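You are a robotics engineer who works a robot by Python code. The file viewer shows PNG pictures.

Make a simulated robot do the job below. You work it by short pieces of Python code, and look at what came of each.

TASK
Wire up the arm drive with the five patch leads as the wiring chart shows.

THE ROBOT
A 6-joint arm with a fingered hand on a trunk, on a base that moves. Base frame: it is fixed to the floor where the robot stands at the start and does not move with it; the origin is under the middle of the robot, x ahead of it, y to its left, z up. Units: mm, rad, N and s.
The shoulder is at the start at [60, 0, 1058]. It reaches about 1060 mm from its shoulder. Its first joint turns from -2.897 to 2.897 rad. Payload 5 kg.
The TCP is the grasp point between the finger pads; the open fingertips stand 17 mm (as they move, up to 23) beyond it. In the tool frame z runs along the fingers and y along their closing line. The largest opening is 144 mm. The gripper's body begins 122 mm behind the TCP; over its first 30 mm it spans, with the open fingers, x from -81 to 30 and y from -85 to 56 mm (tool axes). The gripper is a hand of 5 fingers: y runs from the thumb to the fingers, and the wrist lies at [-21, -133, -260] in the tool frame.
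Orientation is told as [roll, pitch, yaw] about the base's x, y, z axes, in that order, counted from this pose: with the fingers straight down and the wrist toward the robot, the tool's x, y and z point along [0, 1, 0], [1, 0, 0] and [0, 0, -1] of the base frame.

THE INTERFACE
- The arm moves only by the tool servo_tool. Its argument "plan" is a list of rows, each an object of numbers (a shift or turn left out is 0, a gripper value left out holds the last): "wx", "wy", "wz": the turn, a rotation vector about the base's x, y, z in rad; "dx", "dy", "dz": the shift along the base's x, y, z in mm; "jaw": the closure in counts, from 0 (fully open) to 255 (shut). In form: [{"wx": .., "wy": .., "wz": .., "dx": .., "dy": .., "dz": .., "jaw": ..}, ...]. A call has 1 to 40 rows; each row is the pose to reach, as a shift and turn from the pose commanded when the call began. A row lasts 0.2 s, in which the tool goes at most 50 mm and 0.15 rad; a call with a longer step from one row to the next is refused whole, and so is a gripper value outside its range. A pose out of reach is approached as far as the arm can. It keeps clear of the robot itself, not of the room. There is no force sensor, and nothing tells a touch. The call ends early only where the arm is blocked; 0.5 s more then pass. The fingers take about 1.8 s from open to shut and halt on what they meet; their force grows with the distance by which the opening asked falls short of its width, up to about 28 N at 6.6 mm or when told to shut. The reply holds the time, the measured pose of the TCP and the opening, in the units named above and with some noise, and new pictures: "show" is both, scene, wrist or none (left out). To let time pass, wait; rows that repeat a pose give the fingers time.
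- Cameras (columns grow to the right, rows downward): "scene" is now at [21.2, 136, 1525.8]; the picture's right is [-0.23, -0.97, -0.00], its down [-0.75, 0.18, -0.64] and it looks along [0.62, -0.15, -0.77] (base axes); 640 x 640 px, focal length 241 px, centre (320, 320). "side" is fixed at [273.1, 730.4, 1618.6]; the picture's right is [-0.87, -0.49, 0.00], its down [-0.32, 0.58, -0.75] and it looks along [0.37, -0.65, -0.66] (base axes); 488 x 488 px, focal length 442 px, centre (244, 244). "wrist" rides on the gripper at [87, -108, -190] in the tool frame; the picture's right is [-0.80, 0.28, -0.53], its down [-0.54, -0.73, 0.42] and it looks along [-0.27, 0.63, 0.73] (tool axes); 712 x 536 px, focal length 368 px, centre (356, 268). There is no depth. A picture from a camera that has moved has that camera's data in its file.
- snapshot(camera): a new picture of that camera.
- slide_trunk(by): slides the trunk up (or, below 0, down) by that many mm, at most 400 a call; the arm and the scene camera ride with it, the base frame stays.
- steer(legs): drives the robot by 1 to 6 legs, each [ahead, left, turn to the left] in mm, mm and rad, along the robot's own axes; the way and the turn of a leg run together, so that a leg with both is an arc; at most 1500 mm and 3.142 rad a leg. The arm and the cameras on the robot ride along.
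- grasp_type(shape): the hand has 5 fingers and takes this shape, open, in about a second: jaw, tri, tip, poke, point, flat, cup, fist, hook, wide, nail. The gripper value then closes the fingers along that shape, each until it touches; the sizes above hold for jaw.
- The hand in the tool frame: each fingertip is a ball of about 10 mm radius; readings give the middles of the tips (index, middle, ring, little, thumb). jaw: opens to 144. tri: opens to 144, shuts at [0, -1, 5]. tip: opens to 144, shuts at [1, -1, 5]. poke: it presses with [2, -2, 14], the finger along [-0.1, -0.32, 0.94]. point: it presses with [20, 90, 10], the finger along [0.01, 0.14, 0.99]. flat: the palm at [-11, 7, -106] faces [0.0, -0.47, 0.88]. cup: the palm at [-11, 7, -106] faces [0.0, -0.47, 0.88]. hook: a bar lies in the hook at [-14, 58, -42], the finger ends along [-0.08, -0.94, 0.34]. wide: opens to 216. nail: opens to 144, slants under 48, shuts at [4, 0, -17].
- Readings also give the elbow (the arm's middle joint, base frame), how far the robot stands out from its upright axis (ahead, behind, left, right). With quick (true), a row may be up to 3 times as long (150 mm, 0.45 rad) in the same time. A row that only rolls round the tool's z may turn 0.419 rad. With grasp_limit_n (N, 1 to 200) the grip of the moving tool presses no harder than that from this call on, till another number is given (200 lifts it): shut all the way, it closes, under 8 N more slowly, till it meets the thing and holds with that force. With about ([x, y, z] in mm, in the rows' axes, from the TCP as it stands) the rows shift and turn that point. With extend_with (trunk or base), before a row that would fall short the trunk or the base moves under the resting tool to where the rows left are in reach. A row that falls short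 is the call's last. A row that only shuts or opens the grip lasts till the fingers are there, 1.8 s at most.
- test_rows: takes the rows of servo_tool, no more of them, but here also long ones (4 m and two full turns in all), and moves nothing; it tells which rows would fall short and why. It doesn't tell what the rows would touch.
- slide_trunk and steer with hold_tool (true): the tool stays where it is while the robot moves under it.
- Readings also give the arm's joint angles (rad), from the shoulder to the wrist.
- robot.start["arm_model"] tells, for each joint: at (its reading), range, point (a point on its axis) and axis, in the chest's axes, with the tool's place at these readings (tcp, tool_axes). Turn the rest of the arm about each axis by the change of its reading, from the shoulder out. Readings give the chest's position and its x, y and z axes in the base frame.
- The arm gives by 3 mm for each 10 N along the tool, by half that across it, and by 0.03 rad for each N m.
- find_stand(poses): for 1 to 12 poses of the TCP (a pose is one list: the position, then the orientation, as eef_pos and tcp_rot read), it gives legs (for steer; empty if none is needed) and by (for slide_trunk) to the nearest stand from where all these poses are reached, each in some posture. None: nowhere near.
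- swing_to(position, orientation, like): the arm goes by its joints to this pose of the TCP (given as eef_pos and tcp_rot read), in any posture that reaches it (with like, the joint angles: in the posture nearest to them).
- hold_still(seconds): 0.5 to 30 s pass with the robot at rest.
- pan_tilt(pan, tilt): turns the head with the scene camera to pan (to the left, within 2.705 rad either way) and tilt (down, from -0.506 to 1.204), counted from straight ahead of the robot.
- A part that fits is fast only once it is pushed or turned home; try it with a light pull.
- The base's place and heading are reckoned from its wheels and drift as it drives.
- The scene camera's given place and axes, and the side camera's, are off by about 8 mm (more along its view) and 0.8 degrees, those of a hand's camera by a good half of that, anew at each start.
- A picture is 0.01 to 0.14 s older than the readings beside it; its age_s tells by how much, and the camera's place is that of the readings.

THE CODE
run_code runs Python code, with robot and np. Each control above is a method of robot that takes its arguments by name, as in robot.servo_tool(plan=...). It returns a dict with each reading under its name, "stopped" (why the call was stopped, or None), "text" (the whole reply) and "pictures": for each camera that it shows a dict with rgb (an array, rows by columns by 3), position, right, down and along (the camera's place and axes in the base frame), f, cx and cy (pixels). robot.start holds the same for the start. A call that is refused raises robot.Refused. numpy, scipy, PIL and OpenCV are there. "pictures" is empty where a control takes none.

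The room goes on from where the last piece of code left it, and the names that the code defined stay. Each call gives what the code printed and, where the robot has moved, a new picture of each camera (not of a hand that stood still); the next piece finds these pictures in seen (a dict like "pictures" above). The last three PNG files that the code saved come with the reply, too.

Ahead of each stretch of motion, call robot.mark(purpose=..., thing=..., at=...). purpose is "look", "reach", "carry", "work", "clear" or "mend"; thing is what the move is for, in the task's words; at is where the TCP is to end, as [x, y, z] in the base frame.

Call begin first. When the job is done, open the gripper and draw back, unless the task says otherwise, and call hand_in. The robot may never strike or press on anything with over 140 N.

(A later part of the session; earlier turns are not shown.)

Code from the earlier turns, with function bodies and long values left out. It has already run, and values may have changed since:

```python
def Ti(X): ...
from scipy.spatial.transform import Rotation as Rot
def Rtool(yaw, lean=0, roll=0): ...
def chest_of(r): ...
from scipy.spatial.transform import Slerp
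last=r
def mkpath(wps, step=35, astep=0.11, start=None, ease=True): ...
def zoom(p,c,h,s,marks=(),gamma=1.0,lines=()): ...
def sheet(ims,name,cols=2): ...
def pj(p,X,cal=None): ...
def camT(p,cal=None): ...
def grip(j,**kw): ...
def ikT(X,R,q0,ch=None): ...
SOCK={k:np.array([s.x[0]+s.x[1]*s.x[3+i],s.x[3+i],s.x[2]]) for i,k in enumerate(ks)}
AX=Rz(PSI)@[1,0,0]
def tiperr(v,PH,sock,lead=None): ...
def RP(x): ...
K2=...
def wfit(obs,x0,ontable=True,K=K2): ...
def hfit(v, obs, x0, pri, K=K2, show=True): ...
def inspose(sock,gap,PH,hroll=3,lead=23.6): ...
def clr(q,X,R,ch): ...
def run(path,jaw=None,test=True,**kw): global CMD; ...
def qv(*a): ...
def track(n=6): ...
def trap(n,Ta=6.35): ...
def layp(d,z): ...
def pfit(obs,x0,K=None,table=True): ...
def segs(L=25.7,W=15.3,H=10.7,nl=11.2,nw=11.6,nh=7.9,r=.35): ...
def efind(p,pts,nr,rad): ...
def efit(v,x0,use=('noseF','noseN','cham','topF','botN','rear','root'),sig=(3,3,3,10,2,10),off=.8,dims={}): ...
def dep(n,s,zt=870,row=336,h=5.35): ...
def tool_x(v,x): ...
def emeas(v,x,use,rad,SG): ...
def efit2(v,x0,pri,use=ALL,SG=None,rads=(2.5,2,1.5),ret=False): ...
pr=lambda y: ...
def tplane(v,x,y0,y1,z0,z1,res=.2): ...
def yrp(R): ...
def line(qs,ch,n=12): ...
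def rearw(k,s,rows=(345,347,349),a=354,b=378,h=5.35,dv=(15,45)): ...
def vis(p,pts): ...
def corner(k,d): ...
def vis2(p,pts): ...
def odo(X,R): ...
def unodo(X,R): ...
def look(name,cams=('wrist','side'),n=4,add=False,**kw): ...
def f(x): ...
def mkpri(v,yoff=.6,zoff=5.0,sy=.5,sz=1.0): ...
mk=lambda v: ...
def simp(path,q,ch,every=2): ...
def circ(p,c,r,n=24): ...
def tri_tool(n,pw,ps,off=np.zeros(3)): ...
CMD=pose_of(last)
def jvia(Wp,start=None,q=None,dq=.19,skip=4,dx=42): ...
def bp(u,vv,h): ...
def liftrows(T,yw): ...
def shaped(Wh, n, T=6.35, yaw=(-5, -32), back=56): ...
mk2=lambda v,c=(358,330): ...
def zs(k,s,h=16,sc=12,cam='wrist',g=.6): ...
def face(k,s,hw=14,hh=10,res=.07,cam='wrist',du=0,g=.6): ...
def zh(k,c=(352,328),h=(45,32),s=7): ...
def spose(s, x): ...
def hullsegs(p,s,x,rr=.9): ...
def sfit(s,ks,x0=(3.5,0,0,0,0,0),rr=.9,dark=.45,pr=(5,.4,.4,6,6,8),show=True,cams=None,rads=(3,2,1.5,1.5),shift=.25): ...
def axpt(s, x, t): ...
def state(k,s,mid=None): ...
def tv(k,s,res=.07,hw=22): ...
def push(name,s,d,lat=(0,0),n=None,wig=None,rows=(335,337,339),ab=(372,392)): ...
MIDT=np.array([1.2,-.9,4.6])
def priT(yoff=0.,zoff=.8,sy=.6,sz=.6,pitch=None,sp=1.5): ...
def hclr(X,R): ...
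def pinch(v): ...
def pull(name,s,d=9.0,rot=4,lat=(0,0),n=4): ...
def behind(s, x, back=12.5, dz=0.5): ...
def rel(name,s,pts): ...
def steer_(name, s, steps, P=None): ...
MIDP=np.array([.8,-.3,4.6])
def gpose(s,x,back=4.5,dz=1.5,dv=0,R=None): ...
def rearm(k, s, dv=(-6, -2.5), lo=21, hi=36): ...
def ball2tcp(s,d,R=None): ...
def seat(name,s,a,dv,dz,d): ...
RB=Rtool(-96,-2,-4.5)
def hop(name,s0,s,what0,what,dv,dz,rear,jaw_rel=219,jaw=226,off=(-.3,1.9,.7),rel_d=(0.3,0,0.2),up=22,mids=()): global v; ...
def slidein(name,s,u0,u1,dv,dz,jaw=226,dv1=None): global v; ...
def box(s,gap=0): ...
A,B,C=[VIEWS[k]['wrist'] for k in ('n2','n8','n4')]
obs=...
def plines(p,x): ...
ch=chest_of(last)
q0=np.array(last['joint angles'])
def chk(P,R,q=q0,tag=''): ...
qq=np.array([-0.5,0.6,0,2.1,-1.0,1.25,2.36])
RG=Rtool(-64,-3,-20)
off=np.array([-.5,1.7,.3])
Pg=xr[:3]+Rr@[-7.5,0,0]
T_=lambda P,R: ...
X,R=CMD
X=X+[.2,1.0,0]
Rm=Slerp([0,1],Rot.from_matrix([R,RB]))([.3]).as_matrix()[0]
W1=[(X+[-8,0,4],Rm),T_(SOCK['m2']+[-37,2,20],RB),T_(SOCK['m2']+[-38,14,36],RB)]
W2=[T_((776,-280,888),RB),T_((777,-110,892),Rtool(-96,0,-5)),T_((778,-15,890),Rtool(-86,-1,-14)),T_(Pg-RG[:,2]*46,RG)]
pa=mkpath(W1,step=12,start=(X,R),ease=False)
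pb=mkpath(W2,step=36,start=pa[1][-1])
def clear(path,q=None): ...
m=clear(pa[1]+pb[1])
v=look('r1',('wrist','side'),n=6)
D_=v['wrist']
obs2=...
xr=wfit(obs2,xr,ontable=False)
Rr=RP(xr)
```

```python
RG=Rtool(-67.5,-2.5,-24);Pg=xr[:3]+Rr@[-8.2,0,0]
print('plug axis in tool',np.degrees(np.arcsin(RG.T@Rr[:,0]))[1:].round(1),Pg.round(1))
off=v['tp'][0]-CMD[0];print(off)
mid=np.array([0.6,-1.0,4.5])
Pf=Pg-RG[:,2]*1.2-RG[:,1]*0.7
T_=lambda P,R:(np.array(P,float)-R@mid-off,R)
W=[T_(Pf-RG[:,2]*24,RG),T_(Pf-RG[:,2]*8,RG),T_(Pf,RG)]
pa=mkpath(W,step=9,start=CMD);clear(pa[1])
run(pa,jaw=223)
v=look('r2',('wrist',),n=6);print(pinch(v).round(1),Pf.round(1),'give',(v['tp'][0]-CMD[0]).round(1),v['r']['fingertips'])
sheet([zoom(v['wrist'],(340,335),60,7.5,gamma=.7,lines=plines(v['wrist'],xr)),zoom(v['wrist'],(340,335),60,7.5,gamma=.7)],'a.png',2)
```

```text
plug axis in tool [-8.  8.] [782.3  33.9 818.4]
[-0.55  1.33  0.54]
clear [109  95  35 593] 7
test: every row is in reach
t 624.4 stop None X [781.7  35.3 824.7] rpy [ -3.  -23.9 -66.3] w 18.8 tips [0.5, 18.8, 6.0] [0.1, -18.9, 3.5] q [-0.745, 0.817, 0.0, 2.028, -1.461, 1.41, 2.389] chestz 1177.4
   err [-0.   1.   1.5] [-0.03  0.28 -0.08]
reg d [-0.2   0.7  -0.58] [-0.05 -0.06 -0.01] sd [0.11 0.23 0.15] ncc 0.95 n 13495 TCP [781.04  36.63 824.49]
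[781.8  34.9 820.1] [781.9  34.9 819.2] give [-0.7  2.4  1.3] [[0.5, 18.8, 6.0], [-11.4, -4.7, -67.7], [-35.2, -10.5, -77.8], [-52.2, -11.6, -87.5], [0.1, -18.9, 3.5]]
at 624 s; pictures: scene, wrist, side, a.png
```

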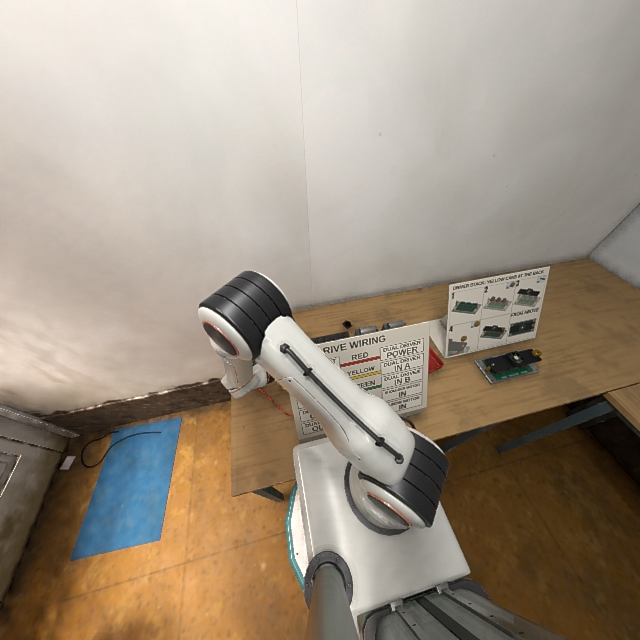

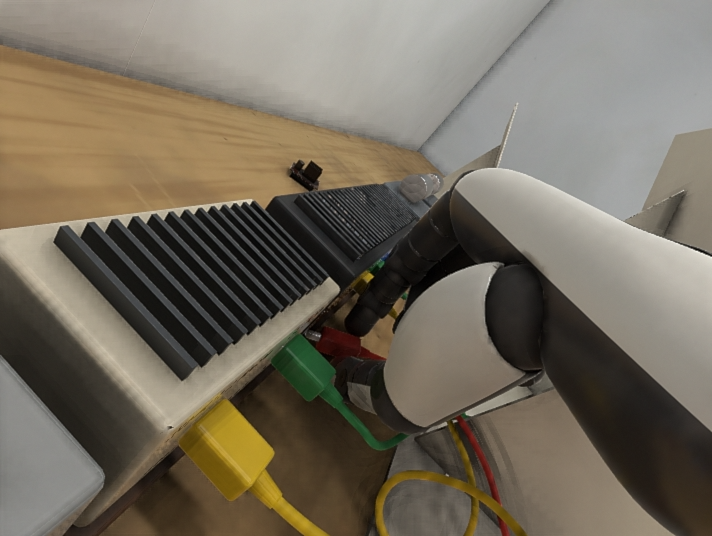

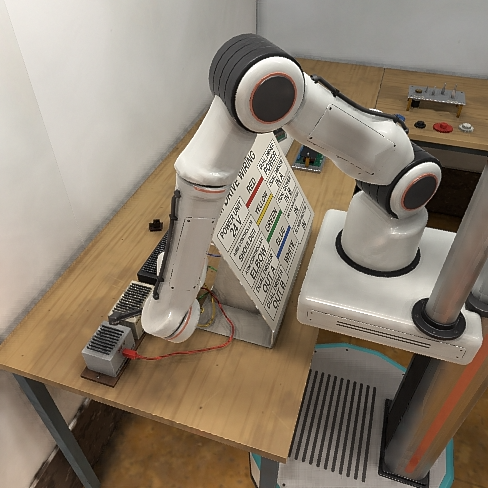

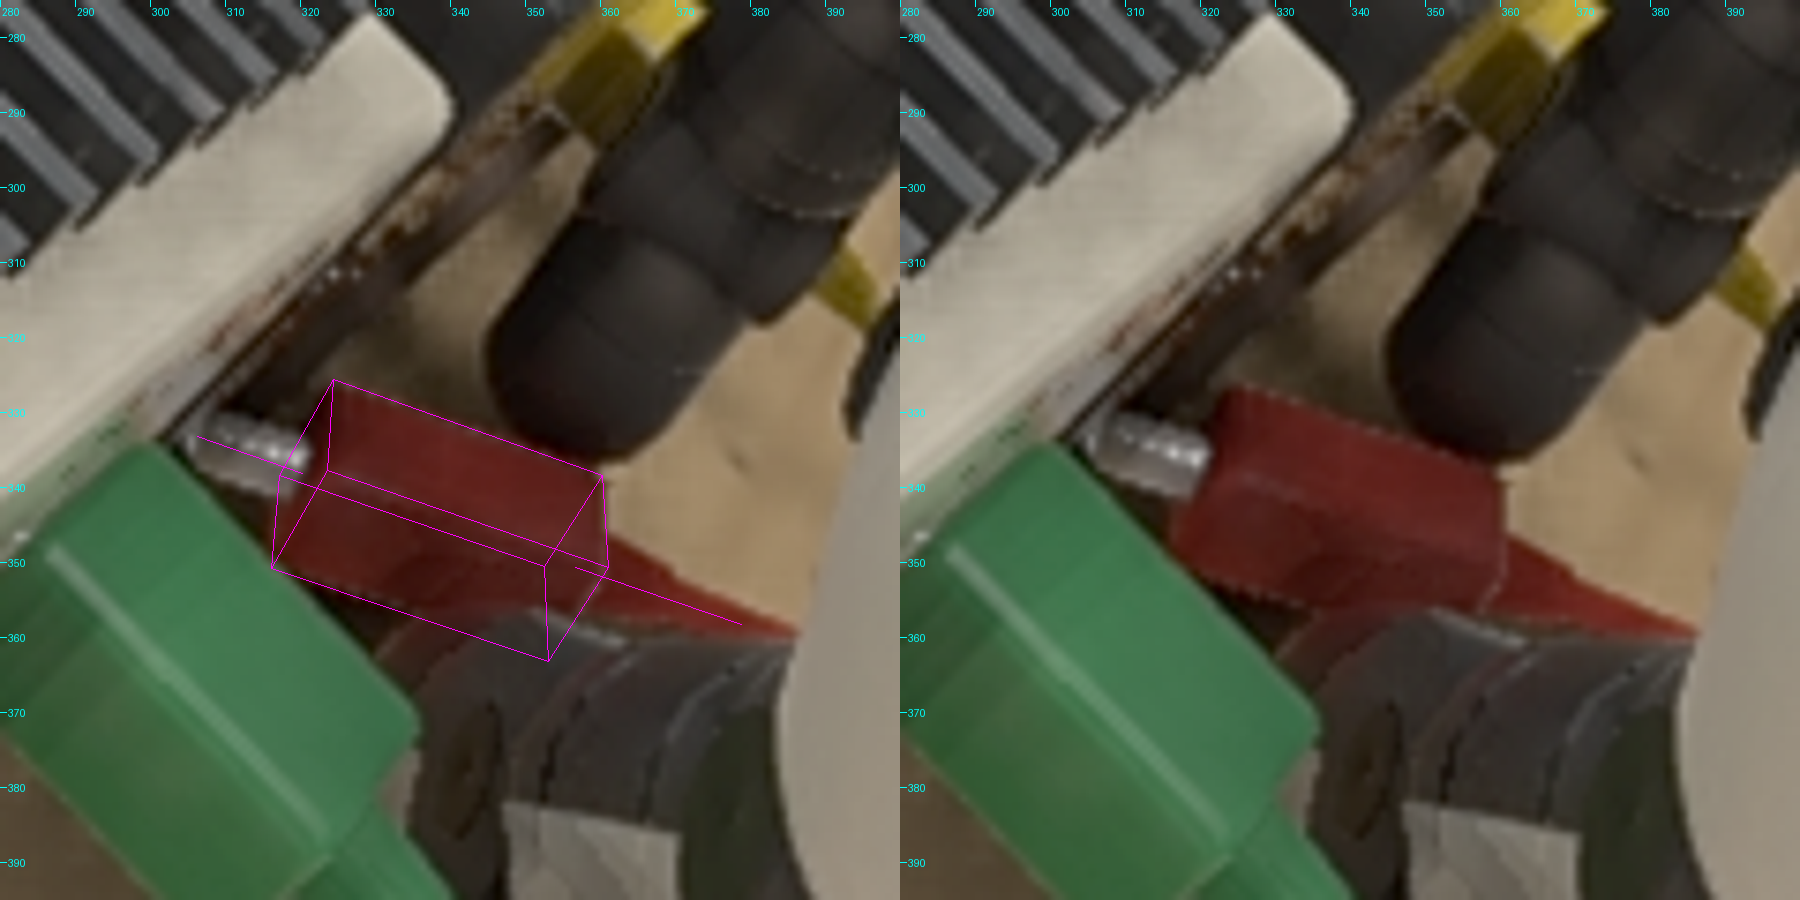

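```python
X,R=CMD;X2=X+RG[:,2]*1.4
run((CMD,[(X2,R),(X2,R)]),jaw=[223,226],test=False)
grip(255,grasp_limit_n=14)
v=look('r3',('wrist',),n=6);print(pinch(v).round(1),'give',(v['tp'][0]-CMD[0]).round(1),v['r']['fingertips'])
sheet([zoom(v['wrist'],(340,335),60,7.5,gamma=.7,lines=plines(v['wrist'],xr)),zoom(v['wrist'],(340,335),60,7.5,gamma=.7)],'a.png',2)
```

```text
t 625.0 stop None X [782.8  36.3 823.9] rpy [ -3.  -23.7 -66.3] w 15.4 tips [1.0, 18.0, 5.6] [-1.0, -18.1, 4.0] q [-0.744, 0.817, 0.0, 2.026, -1.461, 1.407, 2.389] chestz 1177.4
   err [0.9 2.6 2. ] [ 0.14  0.31 -0.06]
t 626.1 stop None X [783.   33.7 823.7] rpy [ -2.9 -23.8 -66.4] w 11.4 tips [1.6, 14.1, 5.4] [-0.2, -15.2, 2.5] q [-0.742, 0.82, 0.0, 2.026, -1.463, 1.407, 2.393] chestz 1177.3
   err [ 1.1 -0.   1.8] [ 0.11  0.23 -0.09]
reg d [-0.77  1.37 -0.61] [-0.06 -0.01  0.04] sd [0.13 0.24 0.19] ncc 0.94 n 13342 TCP [781.96  36.14 822.98]
[782.9  35.3 819.1] give [0.1 2.4 1. ] [[1.6, 14.1, 5.4], [-12.9, -4.8, -73.3], [-35.7, -9.4, -85.2], [-50.9, -9.9, -94.4], [-0.2, -15.2, 2.5]]
at 626 s; pictures: scene, wrist, side, a.png
```

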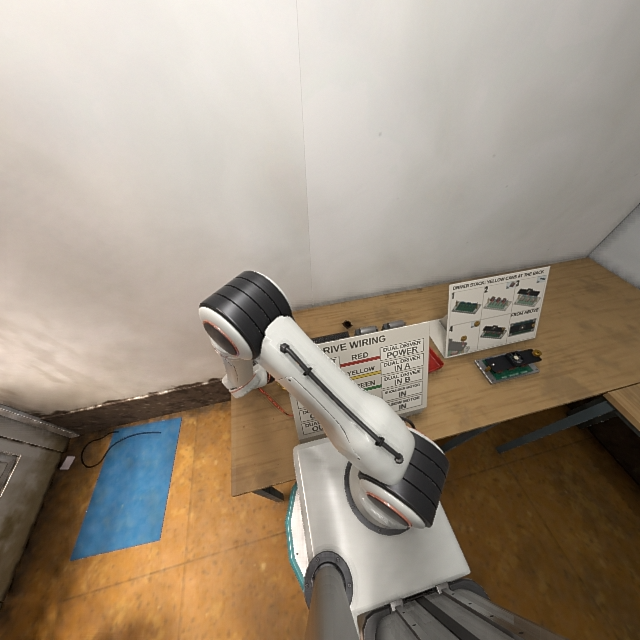

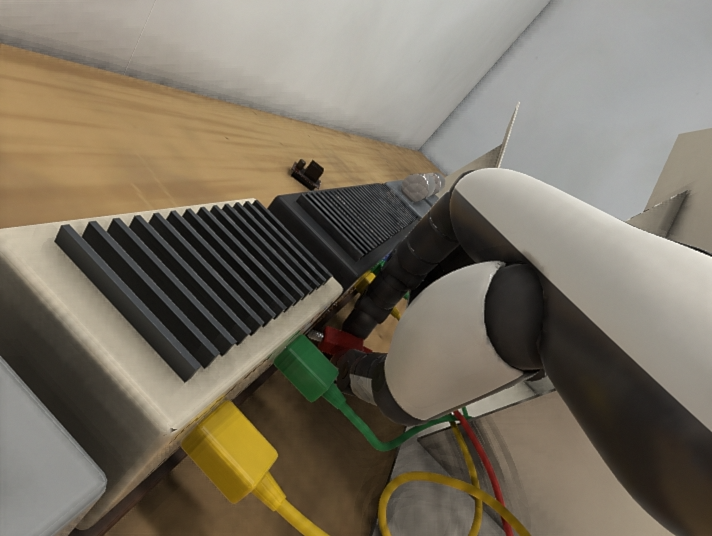

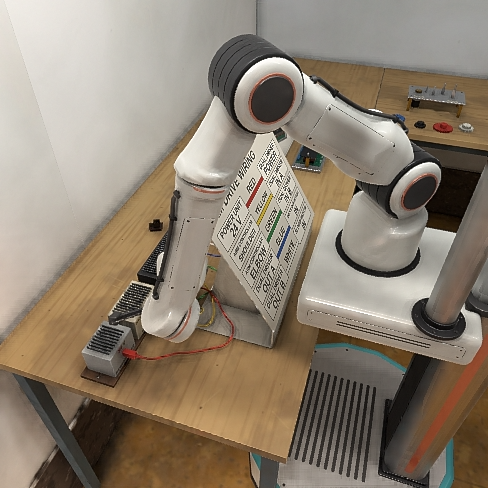

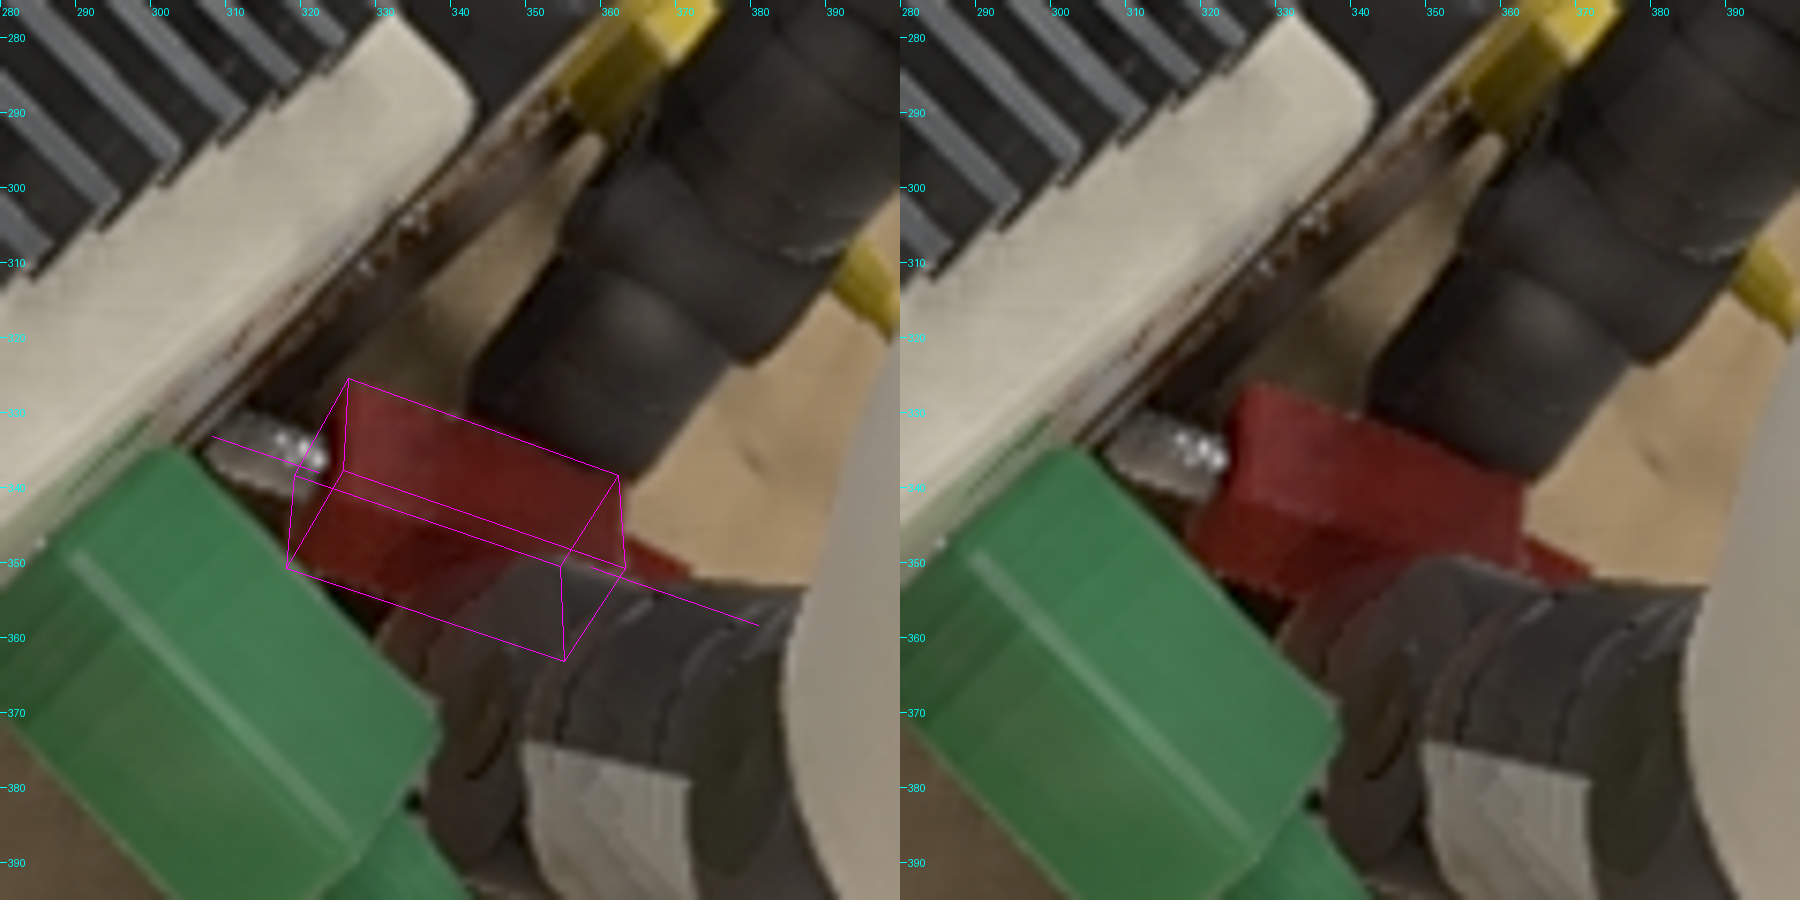

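```python
Xv,Rv=v['tp'];c0=Rv.T@(xr[:3]-Xv);print(c0,np.degrees(np.arcsin(Rv.T@Rr[:,0])))
ob={'TFF':np.array((326.7,325.3)),'TFN':np.array((324.5,340,.8)),'BFN':np.array((318,349.5,.8)),'TRF':np.array((363,339.3)),'tip':np.array((308.7,333.5,.6))}
def pri(x,c,Rb): return list((c-c0)/1.2)+[(x[4]+8)/2.5]
PH=hfit(v,ob,[*c0,8,-8,0],pri)
print(PH[0],PH[1][:,0])
for hr in (-10,-14,-18):
    X,R=inspose(SOCK['power'],5,PH,hroll=hr);print(hr,X.round(1),np.round(yrp(R),1));chk(X+R@MIDP,R,np.array(last['joint angles']))
mk2(v,(340,338)).save('a.png')
```

```text
[ 7.68 -0.94  6.21] [78.91 -7.87  7.77]
x [ 8.24 -1.23  5.88  6.76 -8.4  13.7 ] sd [0.4 0.6 0.9 1.  1.6 3.3] res [-0.4  0.7 -0.8 -0.2 -1.1  0.1 -0.3 -0.4  2.5 -0.2  0.5 -0.2 -0.3 -0.2] 
 axis-mid [0.13 0.2  0.83] tip [29.17 -3.71  8.99]
[ 8.24 -1.23  5.88] [ 0.98 -0.12  0.15]
-10 [771.8  36.4 846.6] [ 10.  -9. -96.]
 e 0.0 q [-0.64  0.67  0.    2.04 -1.13  1.3   2.6 ] (288, 91, 102, 192) hand 27
-14 [771.8  36.7 846.5] [ 10. -13. -96.]
 e 0.0 q [-0.67  0.72  0.    2.   -1.16  1.39  2.59] (283, 101, 111, 201) hand 27
-18 [771.8  37.  846.4] [ 11. -17. -96.]
 e 0.0 q [-0.69  0.77  0.    1.95 -1.2   1.48  2.57] (276, 110, 119, 210) hand 27
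at 626 s; pictures: a.png
```

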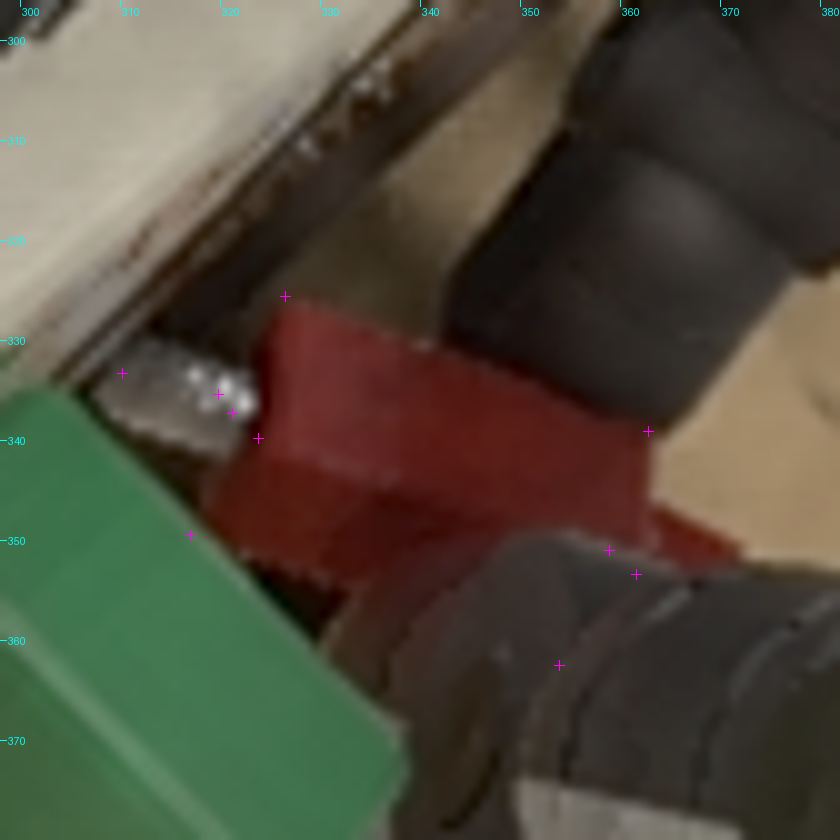

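```python
S_=SOCK['power'];off=np.array([-.5,1.8,.6])
Xi,Ri=inspose(S_,5,PH,hroll=-13)
robot.mark(purpose='carry',thing='red lead plug to DRIVER POWER',at=list(map(float,Ti(Xi+AX*15))))
sl=Slerp([0,1],Rot.from_matrix([CMD[1],Ri]))
W=[(CMD[0]+[-5,0,5],sl([.05]).as_matrix()[0]),(CMD[0]+[-11,1,15],sl([.4]).as_matrix()[0]),(Xi-off+[-2,0,-.5],sl([.85]).as_matrix()[0]),(Xi-off,Ri)]
pa=mkpath(W,step=7,astep=.085,start=CMD);clear(pa[1])
print([round(float((X+off+R@(PH[0]+PH[1][:,0]*23.6))[0]),1) for X,R in pa[1]])
run(pa,jaw=255,grasp_limit_n=18)
v=look('r4',('wrist','side'),n=6);print('tip',tiperr(v,PH,S_).round(1),'give',(v['tp'][0]-CMD[0]).round(1),v['r']['fingertips'])
sheet([mk2(v,(340,338)),zoom(v['wrist'],(340,338),42,10,gamma=.7,marks=[pj(v['wrist'],S_)])],'a.png',2)
```

```text
clear [ 97 107  27 588] 9
[807.3, 804.9, 802.8, 801.5, 801.7, 802.0, 802.3, 802.9, 804.5]
test: every row is in reach
t 629.2 stop None X [772.2  35.2 844.8] rpy [  9.8 -12.8 -96.3] w 9.7 tips [1.0, 13.7, 5.3] [0.0, -14.6, 3.8] q [-0.658, 0.709, 0.0, 2.004, -1.161, 1.37, 2.587] chestz 1177.3
   err [-0.1  0.4 -1.1] [-0.34  0.17  0.01]
reg d [-0.01  1.11  0.07] [-0.08 -0.02 -0.01] sd [0.06 0.1  0.19] ncc 0.9 n 20001 TCP [772.51  36.39 845.27]
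tip [-4.3 -0.2 -1.3] give [ 0.2  1.6 -0.6] [[1.0, 13.7, 5.3], [-12.2, -4.1, -82.9], [-36.9, -6.6, -93.2], [-51.2, -8.1, -100.0], [0.0, -14.6, 3.8]]
at 629 s; pictures: scene, wrist, side, a.png
```

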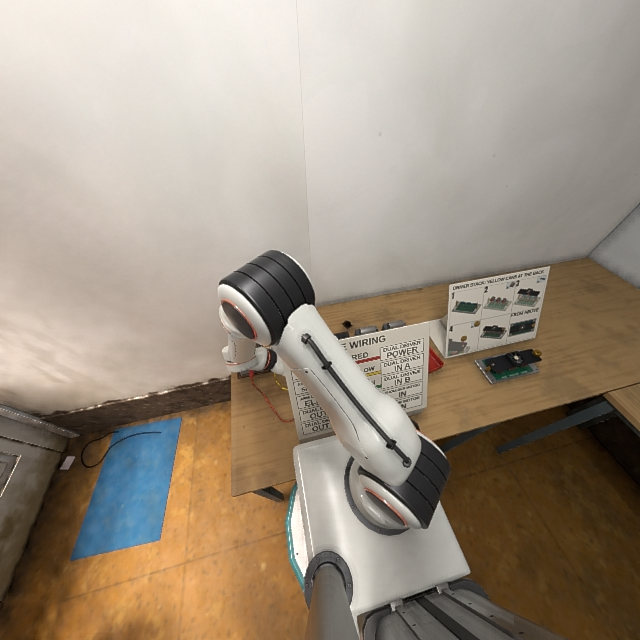

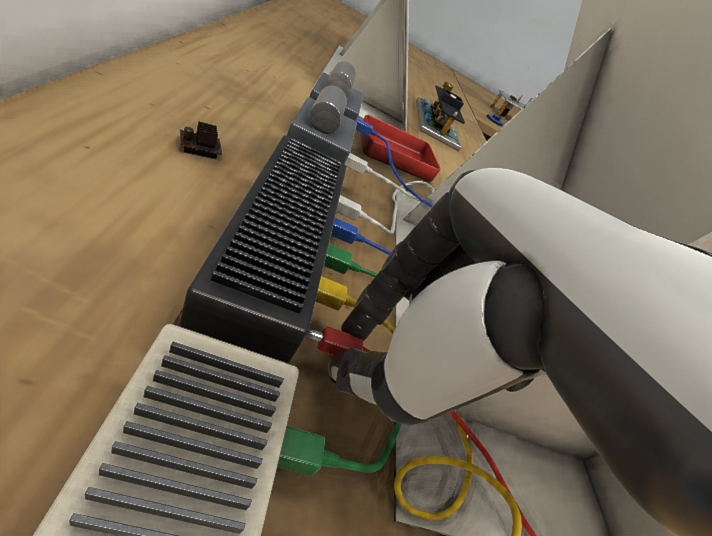

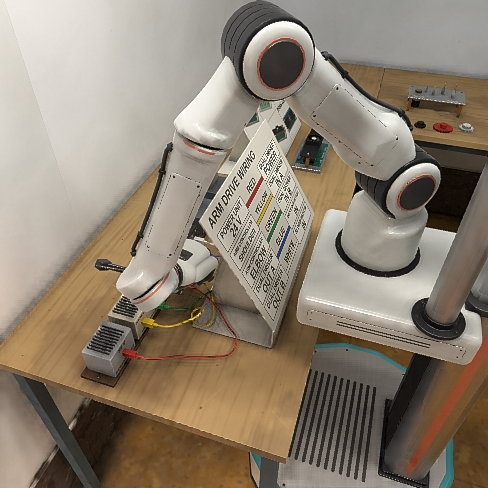

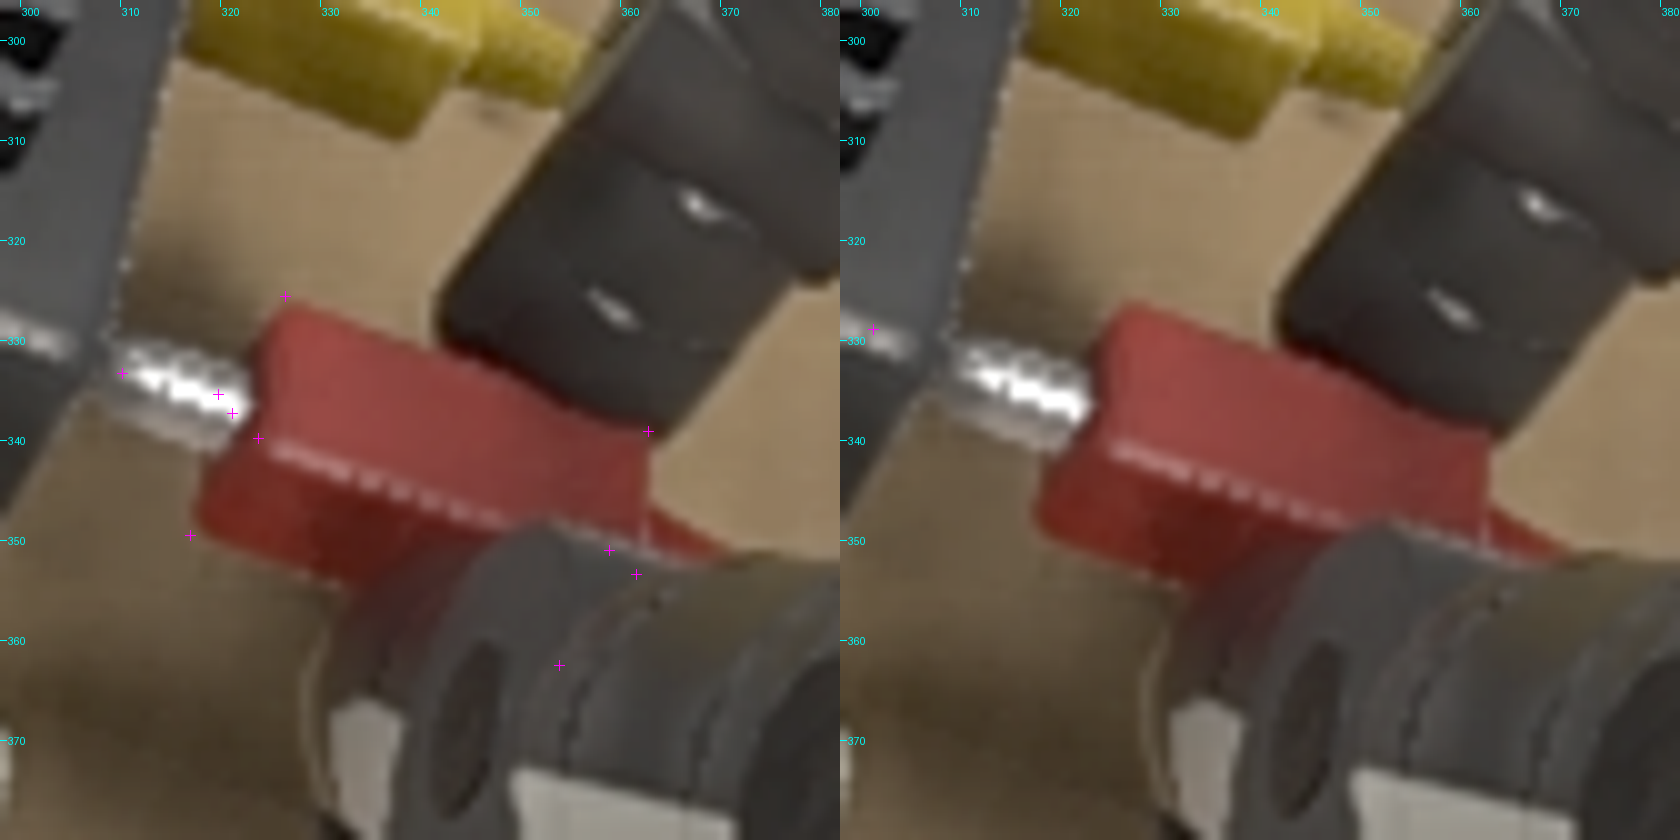

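```python
robot.mark(purpose='work',thing='red lead plug in DRIVER POWER',at=list(map(float,Ti(v['tp'][0]+AX*14.5))))
X,R=CMD
pts=[(1,.2,1.0),(2.3,.3,1.2),(3.6,.3,1.1),(5,.3,1.0),(6.5,.3,1.0),(8,.3,1.0),(9.5,.3,1.0),(10.5,.3,1.0)]
run((CMD,[(X+AX*a+[0,b,c],R) for a,b,c in pts]),test=False)
v=look('r5',('wrist',),n=6);print('tip',tiperr(v,PH,S_).round(1),'give',(v['tp'][0]-CMD[0]).round(1),v['r']['fingertips'])
rearm('r5','power',(-5,-2.5),lo=24,hi=42)
sheet([mk2(v,(340,338)),tv('r5','power')],'a.png',2)
```

```text
t 631.0 stop None X [780.9  33.9 848. ] rpy [  9.7 -12.8 -96.1] w 9.6 tips [1.0, 13.7, 5.3] [-1.3, -14.4, 4.6] q [-0.646, 0.714, 0.0, 1.984, -1.168, 1.381, 2.566] chestz 1177.3
   err [-1.9 -1.3  1.1] [-0.33  0.28  0.1 ]
reg d [ 0.04  1.67 -0.86] [-0.12 -0.11 -0.03] sd [0.06 0.1  0.19] ncc 0.91 n 21789 TCP [780.62  36.05 846.84]
tip [ 3.8 -0.6  0.2] give [-2.2  0.8 -0.1] [[1.0, 13.7, 5.3], [-12.2, -4.1, -82.9], [-36.9, -6.6, -93.2], [-51.2, -8.1, -100.0], [-1.3, -14.4, 4.6]]
r5 power rear 33.64 +- 0.04
at 631 s; pictures: scene, wrist, side, a.png
```

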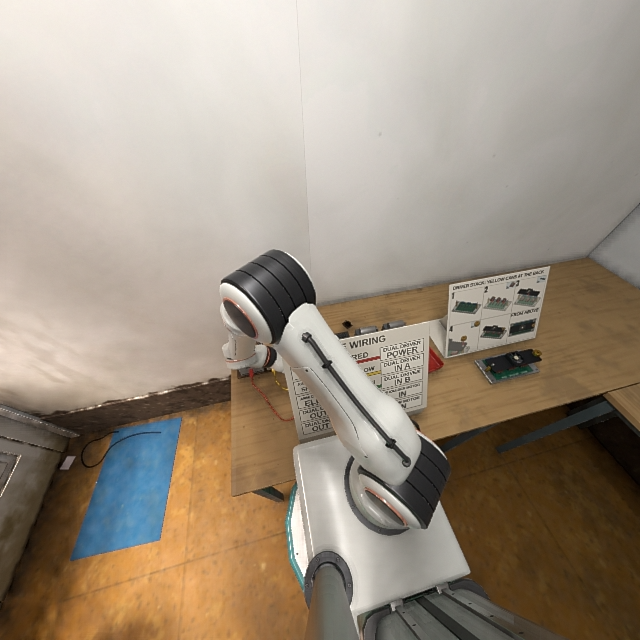

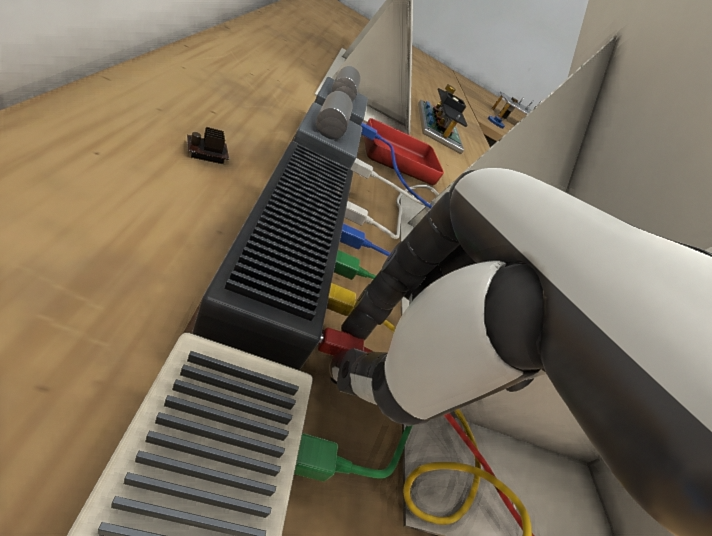

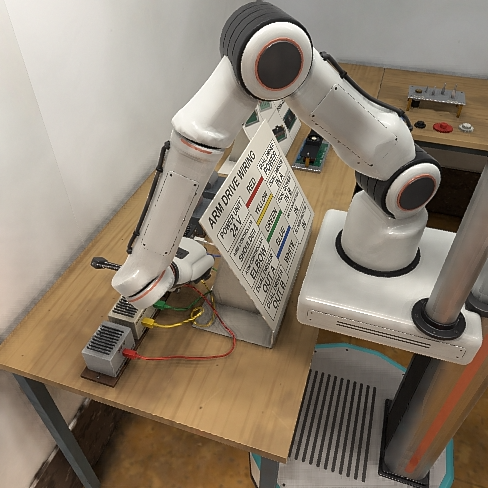

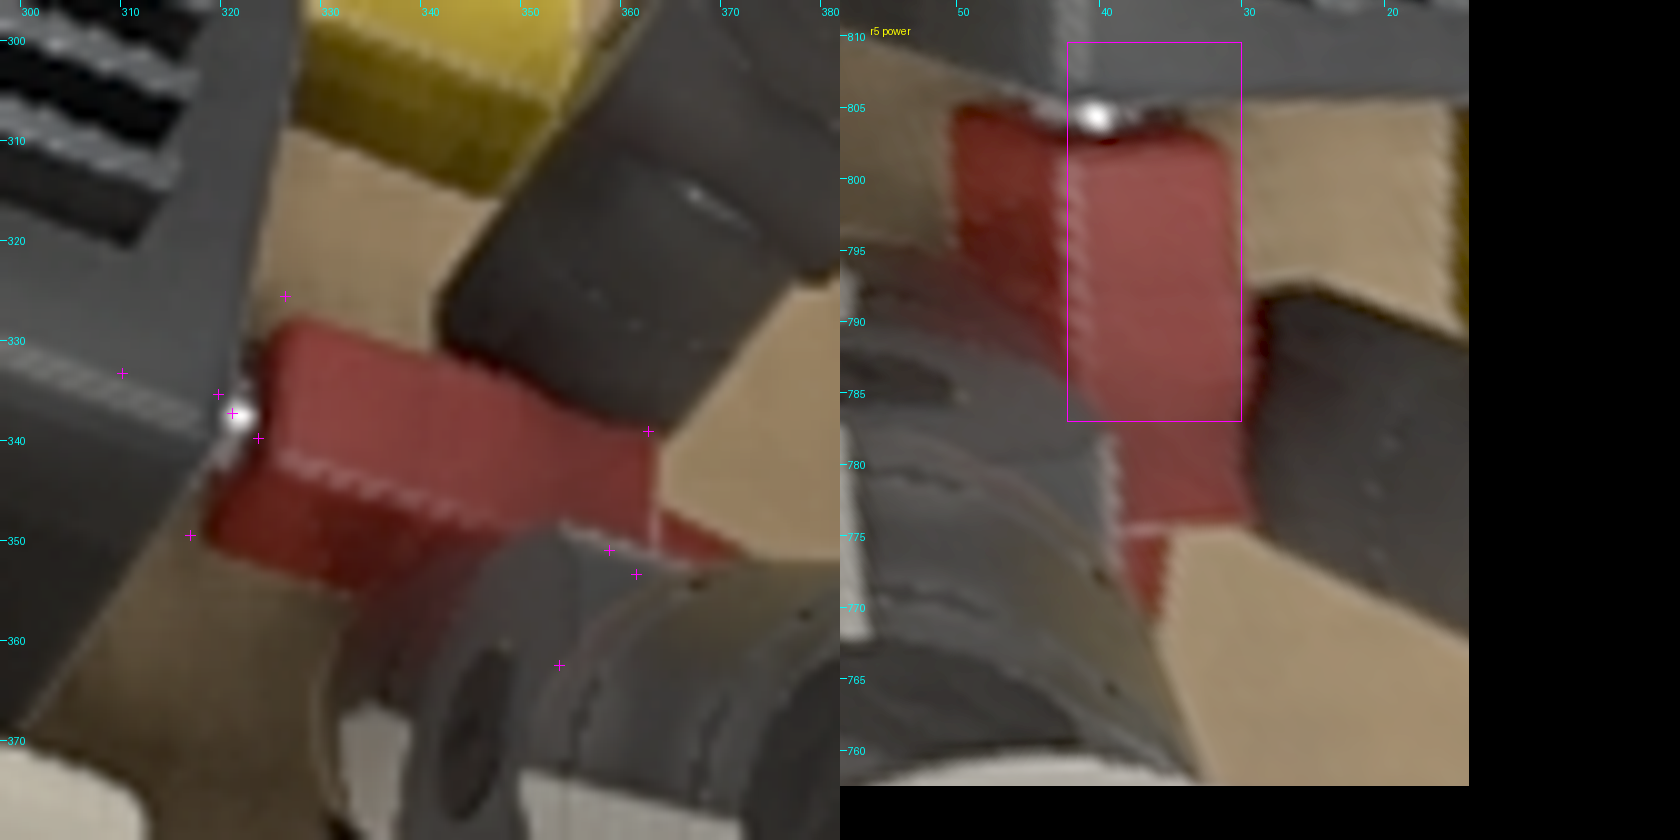

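```python
grip(255,grasp_limit_n=200)
v=steer_('r6','power',[(-2,.5,-.5,0),(-4,1.8,-1.0,0),(-5,3.5,-1.2,-.3),(-5,5.3,-1.2,.3),(-5,7,-1.2,0)])
rearm('r6','power',(-5,-2.5),lo=22,hi=40)
sheet([mk2(v,(340,338)),tv('r6','power')],'a.png',2)
```

```text
t 631.7 stop None X [782.1  33.2 847.6] rpy [  9.8 -12.7 -96.2] w 8.3 tips [2.0, 14.1, 5.7] [-0.5, -13.9, 4.6] q [-0.646, 0.714, 0.0, 1.981, -1.168, 1.381, 2.566] chestz 1177.3
   err [-0.7 -2.   0.7] [-0.28  0.17  0.07]
t 633.0 stop None X [785.3  37.8 847.6] rpy [   9.5  -12.8 -101.5] w 7.4 tips [0.5, 13.9, 4.4] [-3.0, -13.2, 3.5] q [-0.625, 0.749, 0.0, 1.906, -1.122, 1.45, 2.531] chestz 1178.3
   err [-4.6  0.9  0.7] [-0.26  0.53 -0.28]
reg d [-0.32  1.01 -0.4 ] [-0.1  -0.    0.01] sd [0.05 0.1  0.17] ncc 0.89 n 22553 TCP [784.94  38.05 847.5 ]
r6 index [-26.3 -12.5   4.5] thumb [-24.5  14.1  -1.3] mid [-25.4   0.8   1.6] give [-4.97  1.11  0.58] [-0.41  0.53 -0.32]
r6 power rear 31.05 +- 0.06
at 633 s; pictures: scene, wrist, side, a.png
```

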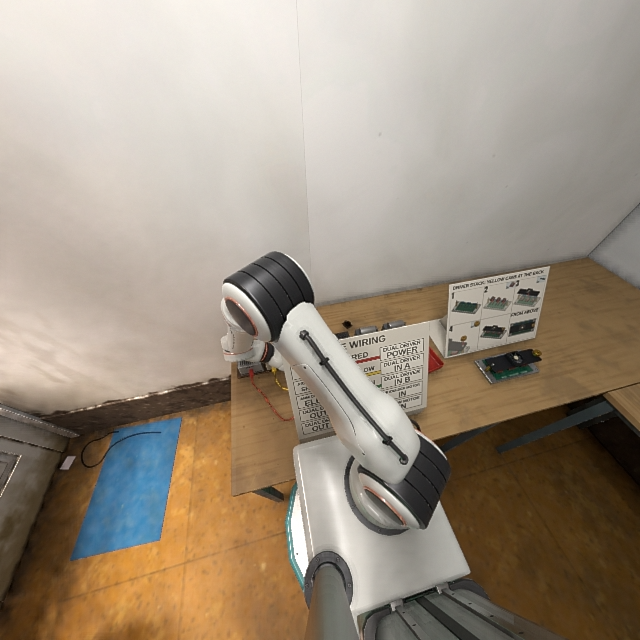

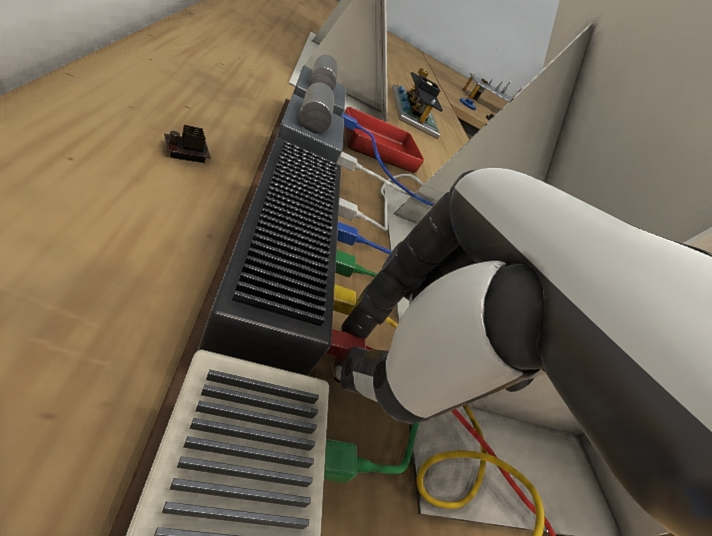

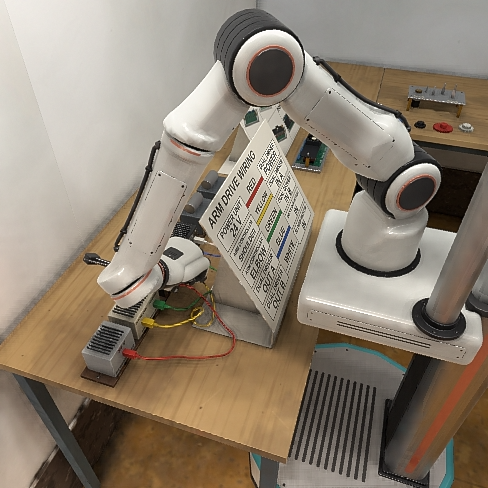

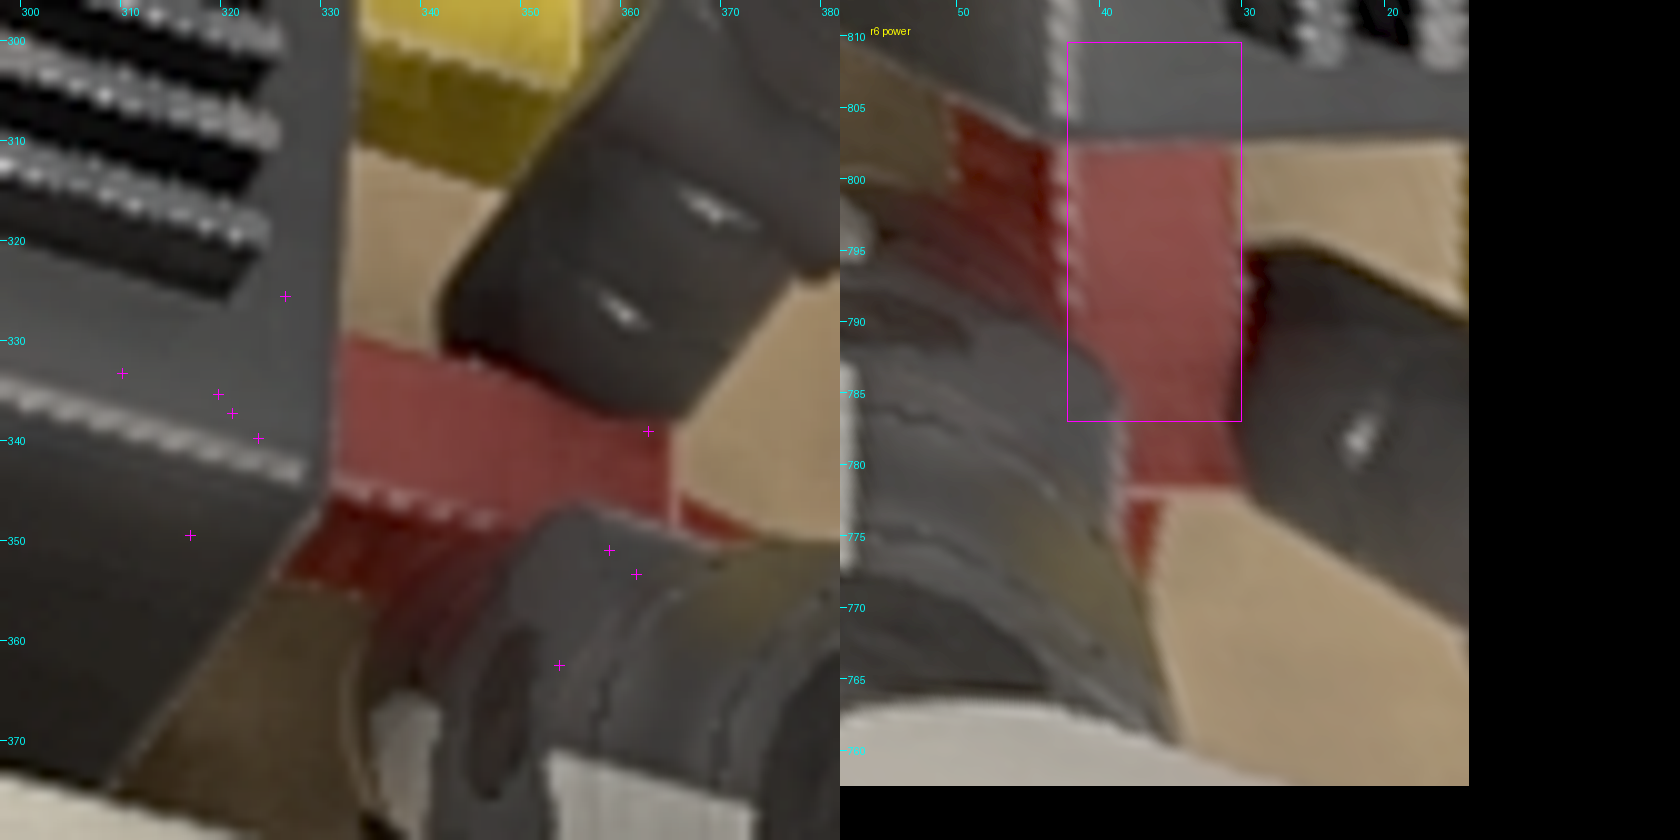

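```python
v=steer_('r7','power',[(-1,0,-.5,-1.2),(-2,1,-.9,-2.2),(-2,2,-1.6,-1.2),(-2,3,-.5,-1.6),(-2,3.5,-1,-1.5)])
rearm('r7','power',(-5,-2.5),lo=22,hi=40)
sheet([mk2(v,(340,338)),tv('r7','power')],'a.png',2)
```

```text
t 634.3 stop None X [789.   36.8 847.6] rpy [   9.6  -12.7 -103.4] w 7.5 tips [0.5, 13.9, 4.4] [-1.9, -13.8, 4.3] q [-0.614, 0.764, 0.0, 1.878, -1.112, 1.468, 2.525] chestz 1178.3
   err [-4.5 -0.1  2.2] [-0.15  0.4  -0.2 ]
reg d [-0.59  2.13 -1.02] [-0.11 -0.    0.01] sd [0.05 0.09 0.17] ncc 0.9 n 22793 TCP [789.26  38.52 846.27]
r7 index [-22.4 -12.    3.2] thumb [-18.5  14.8  -3.2] mid [-20.4   1.4  -0. ] give [-4.23  1.55  0.85] [-0.3   0.4  -0.12]
r7 power rear 26.4 +- 0.47
at 634 s; pictures: scene, wrist, side, a.png
```

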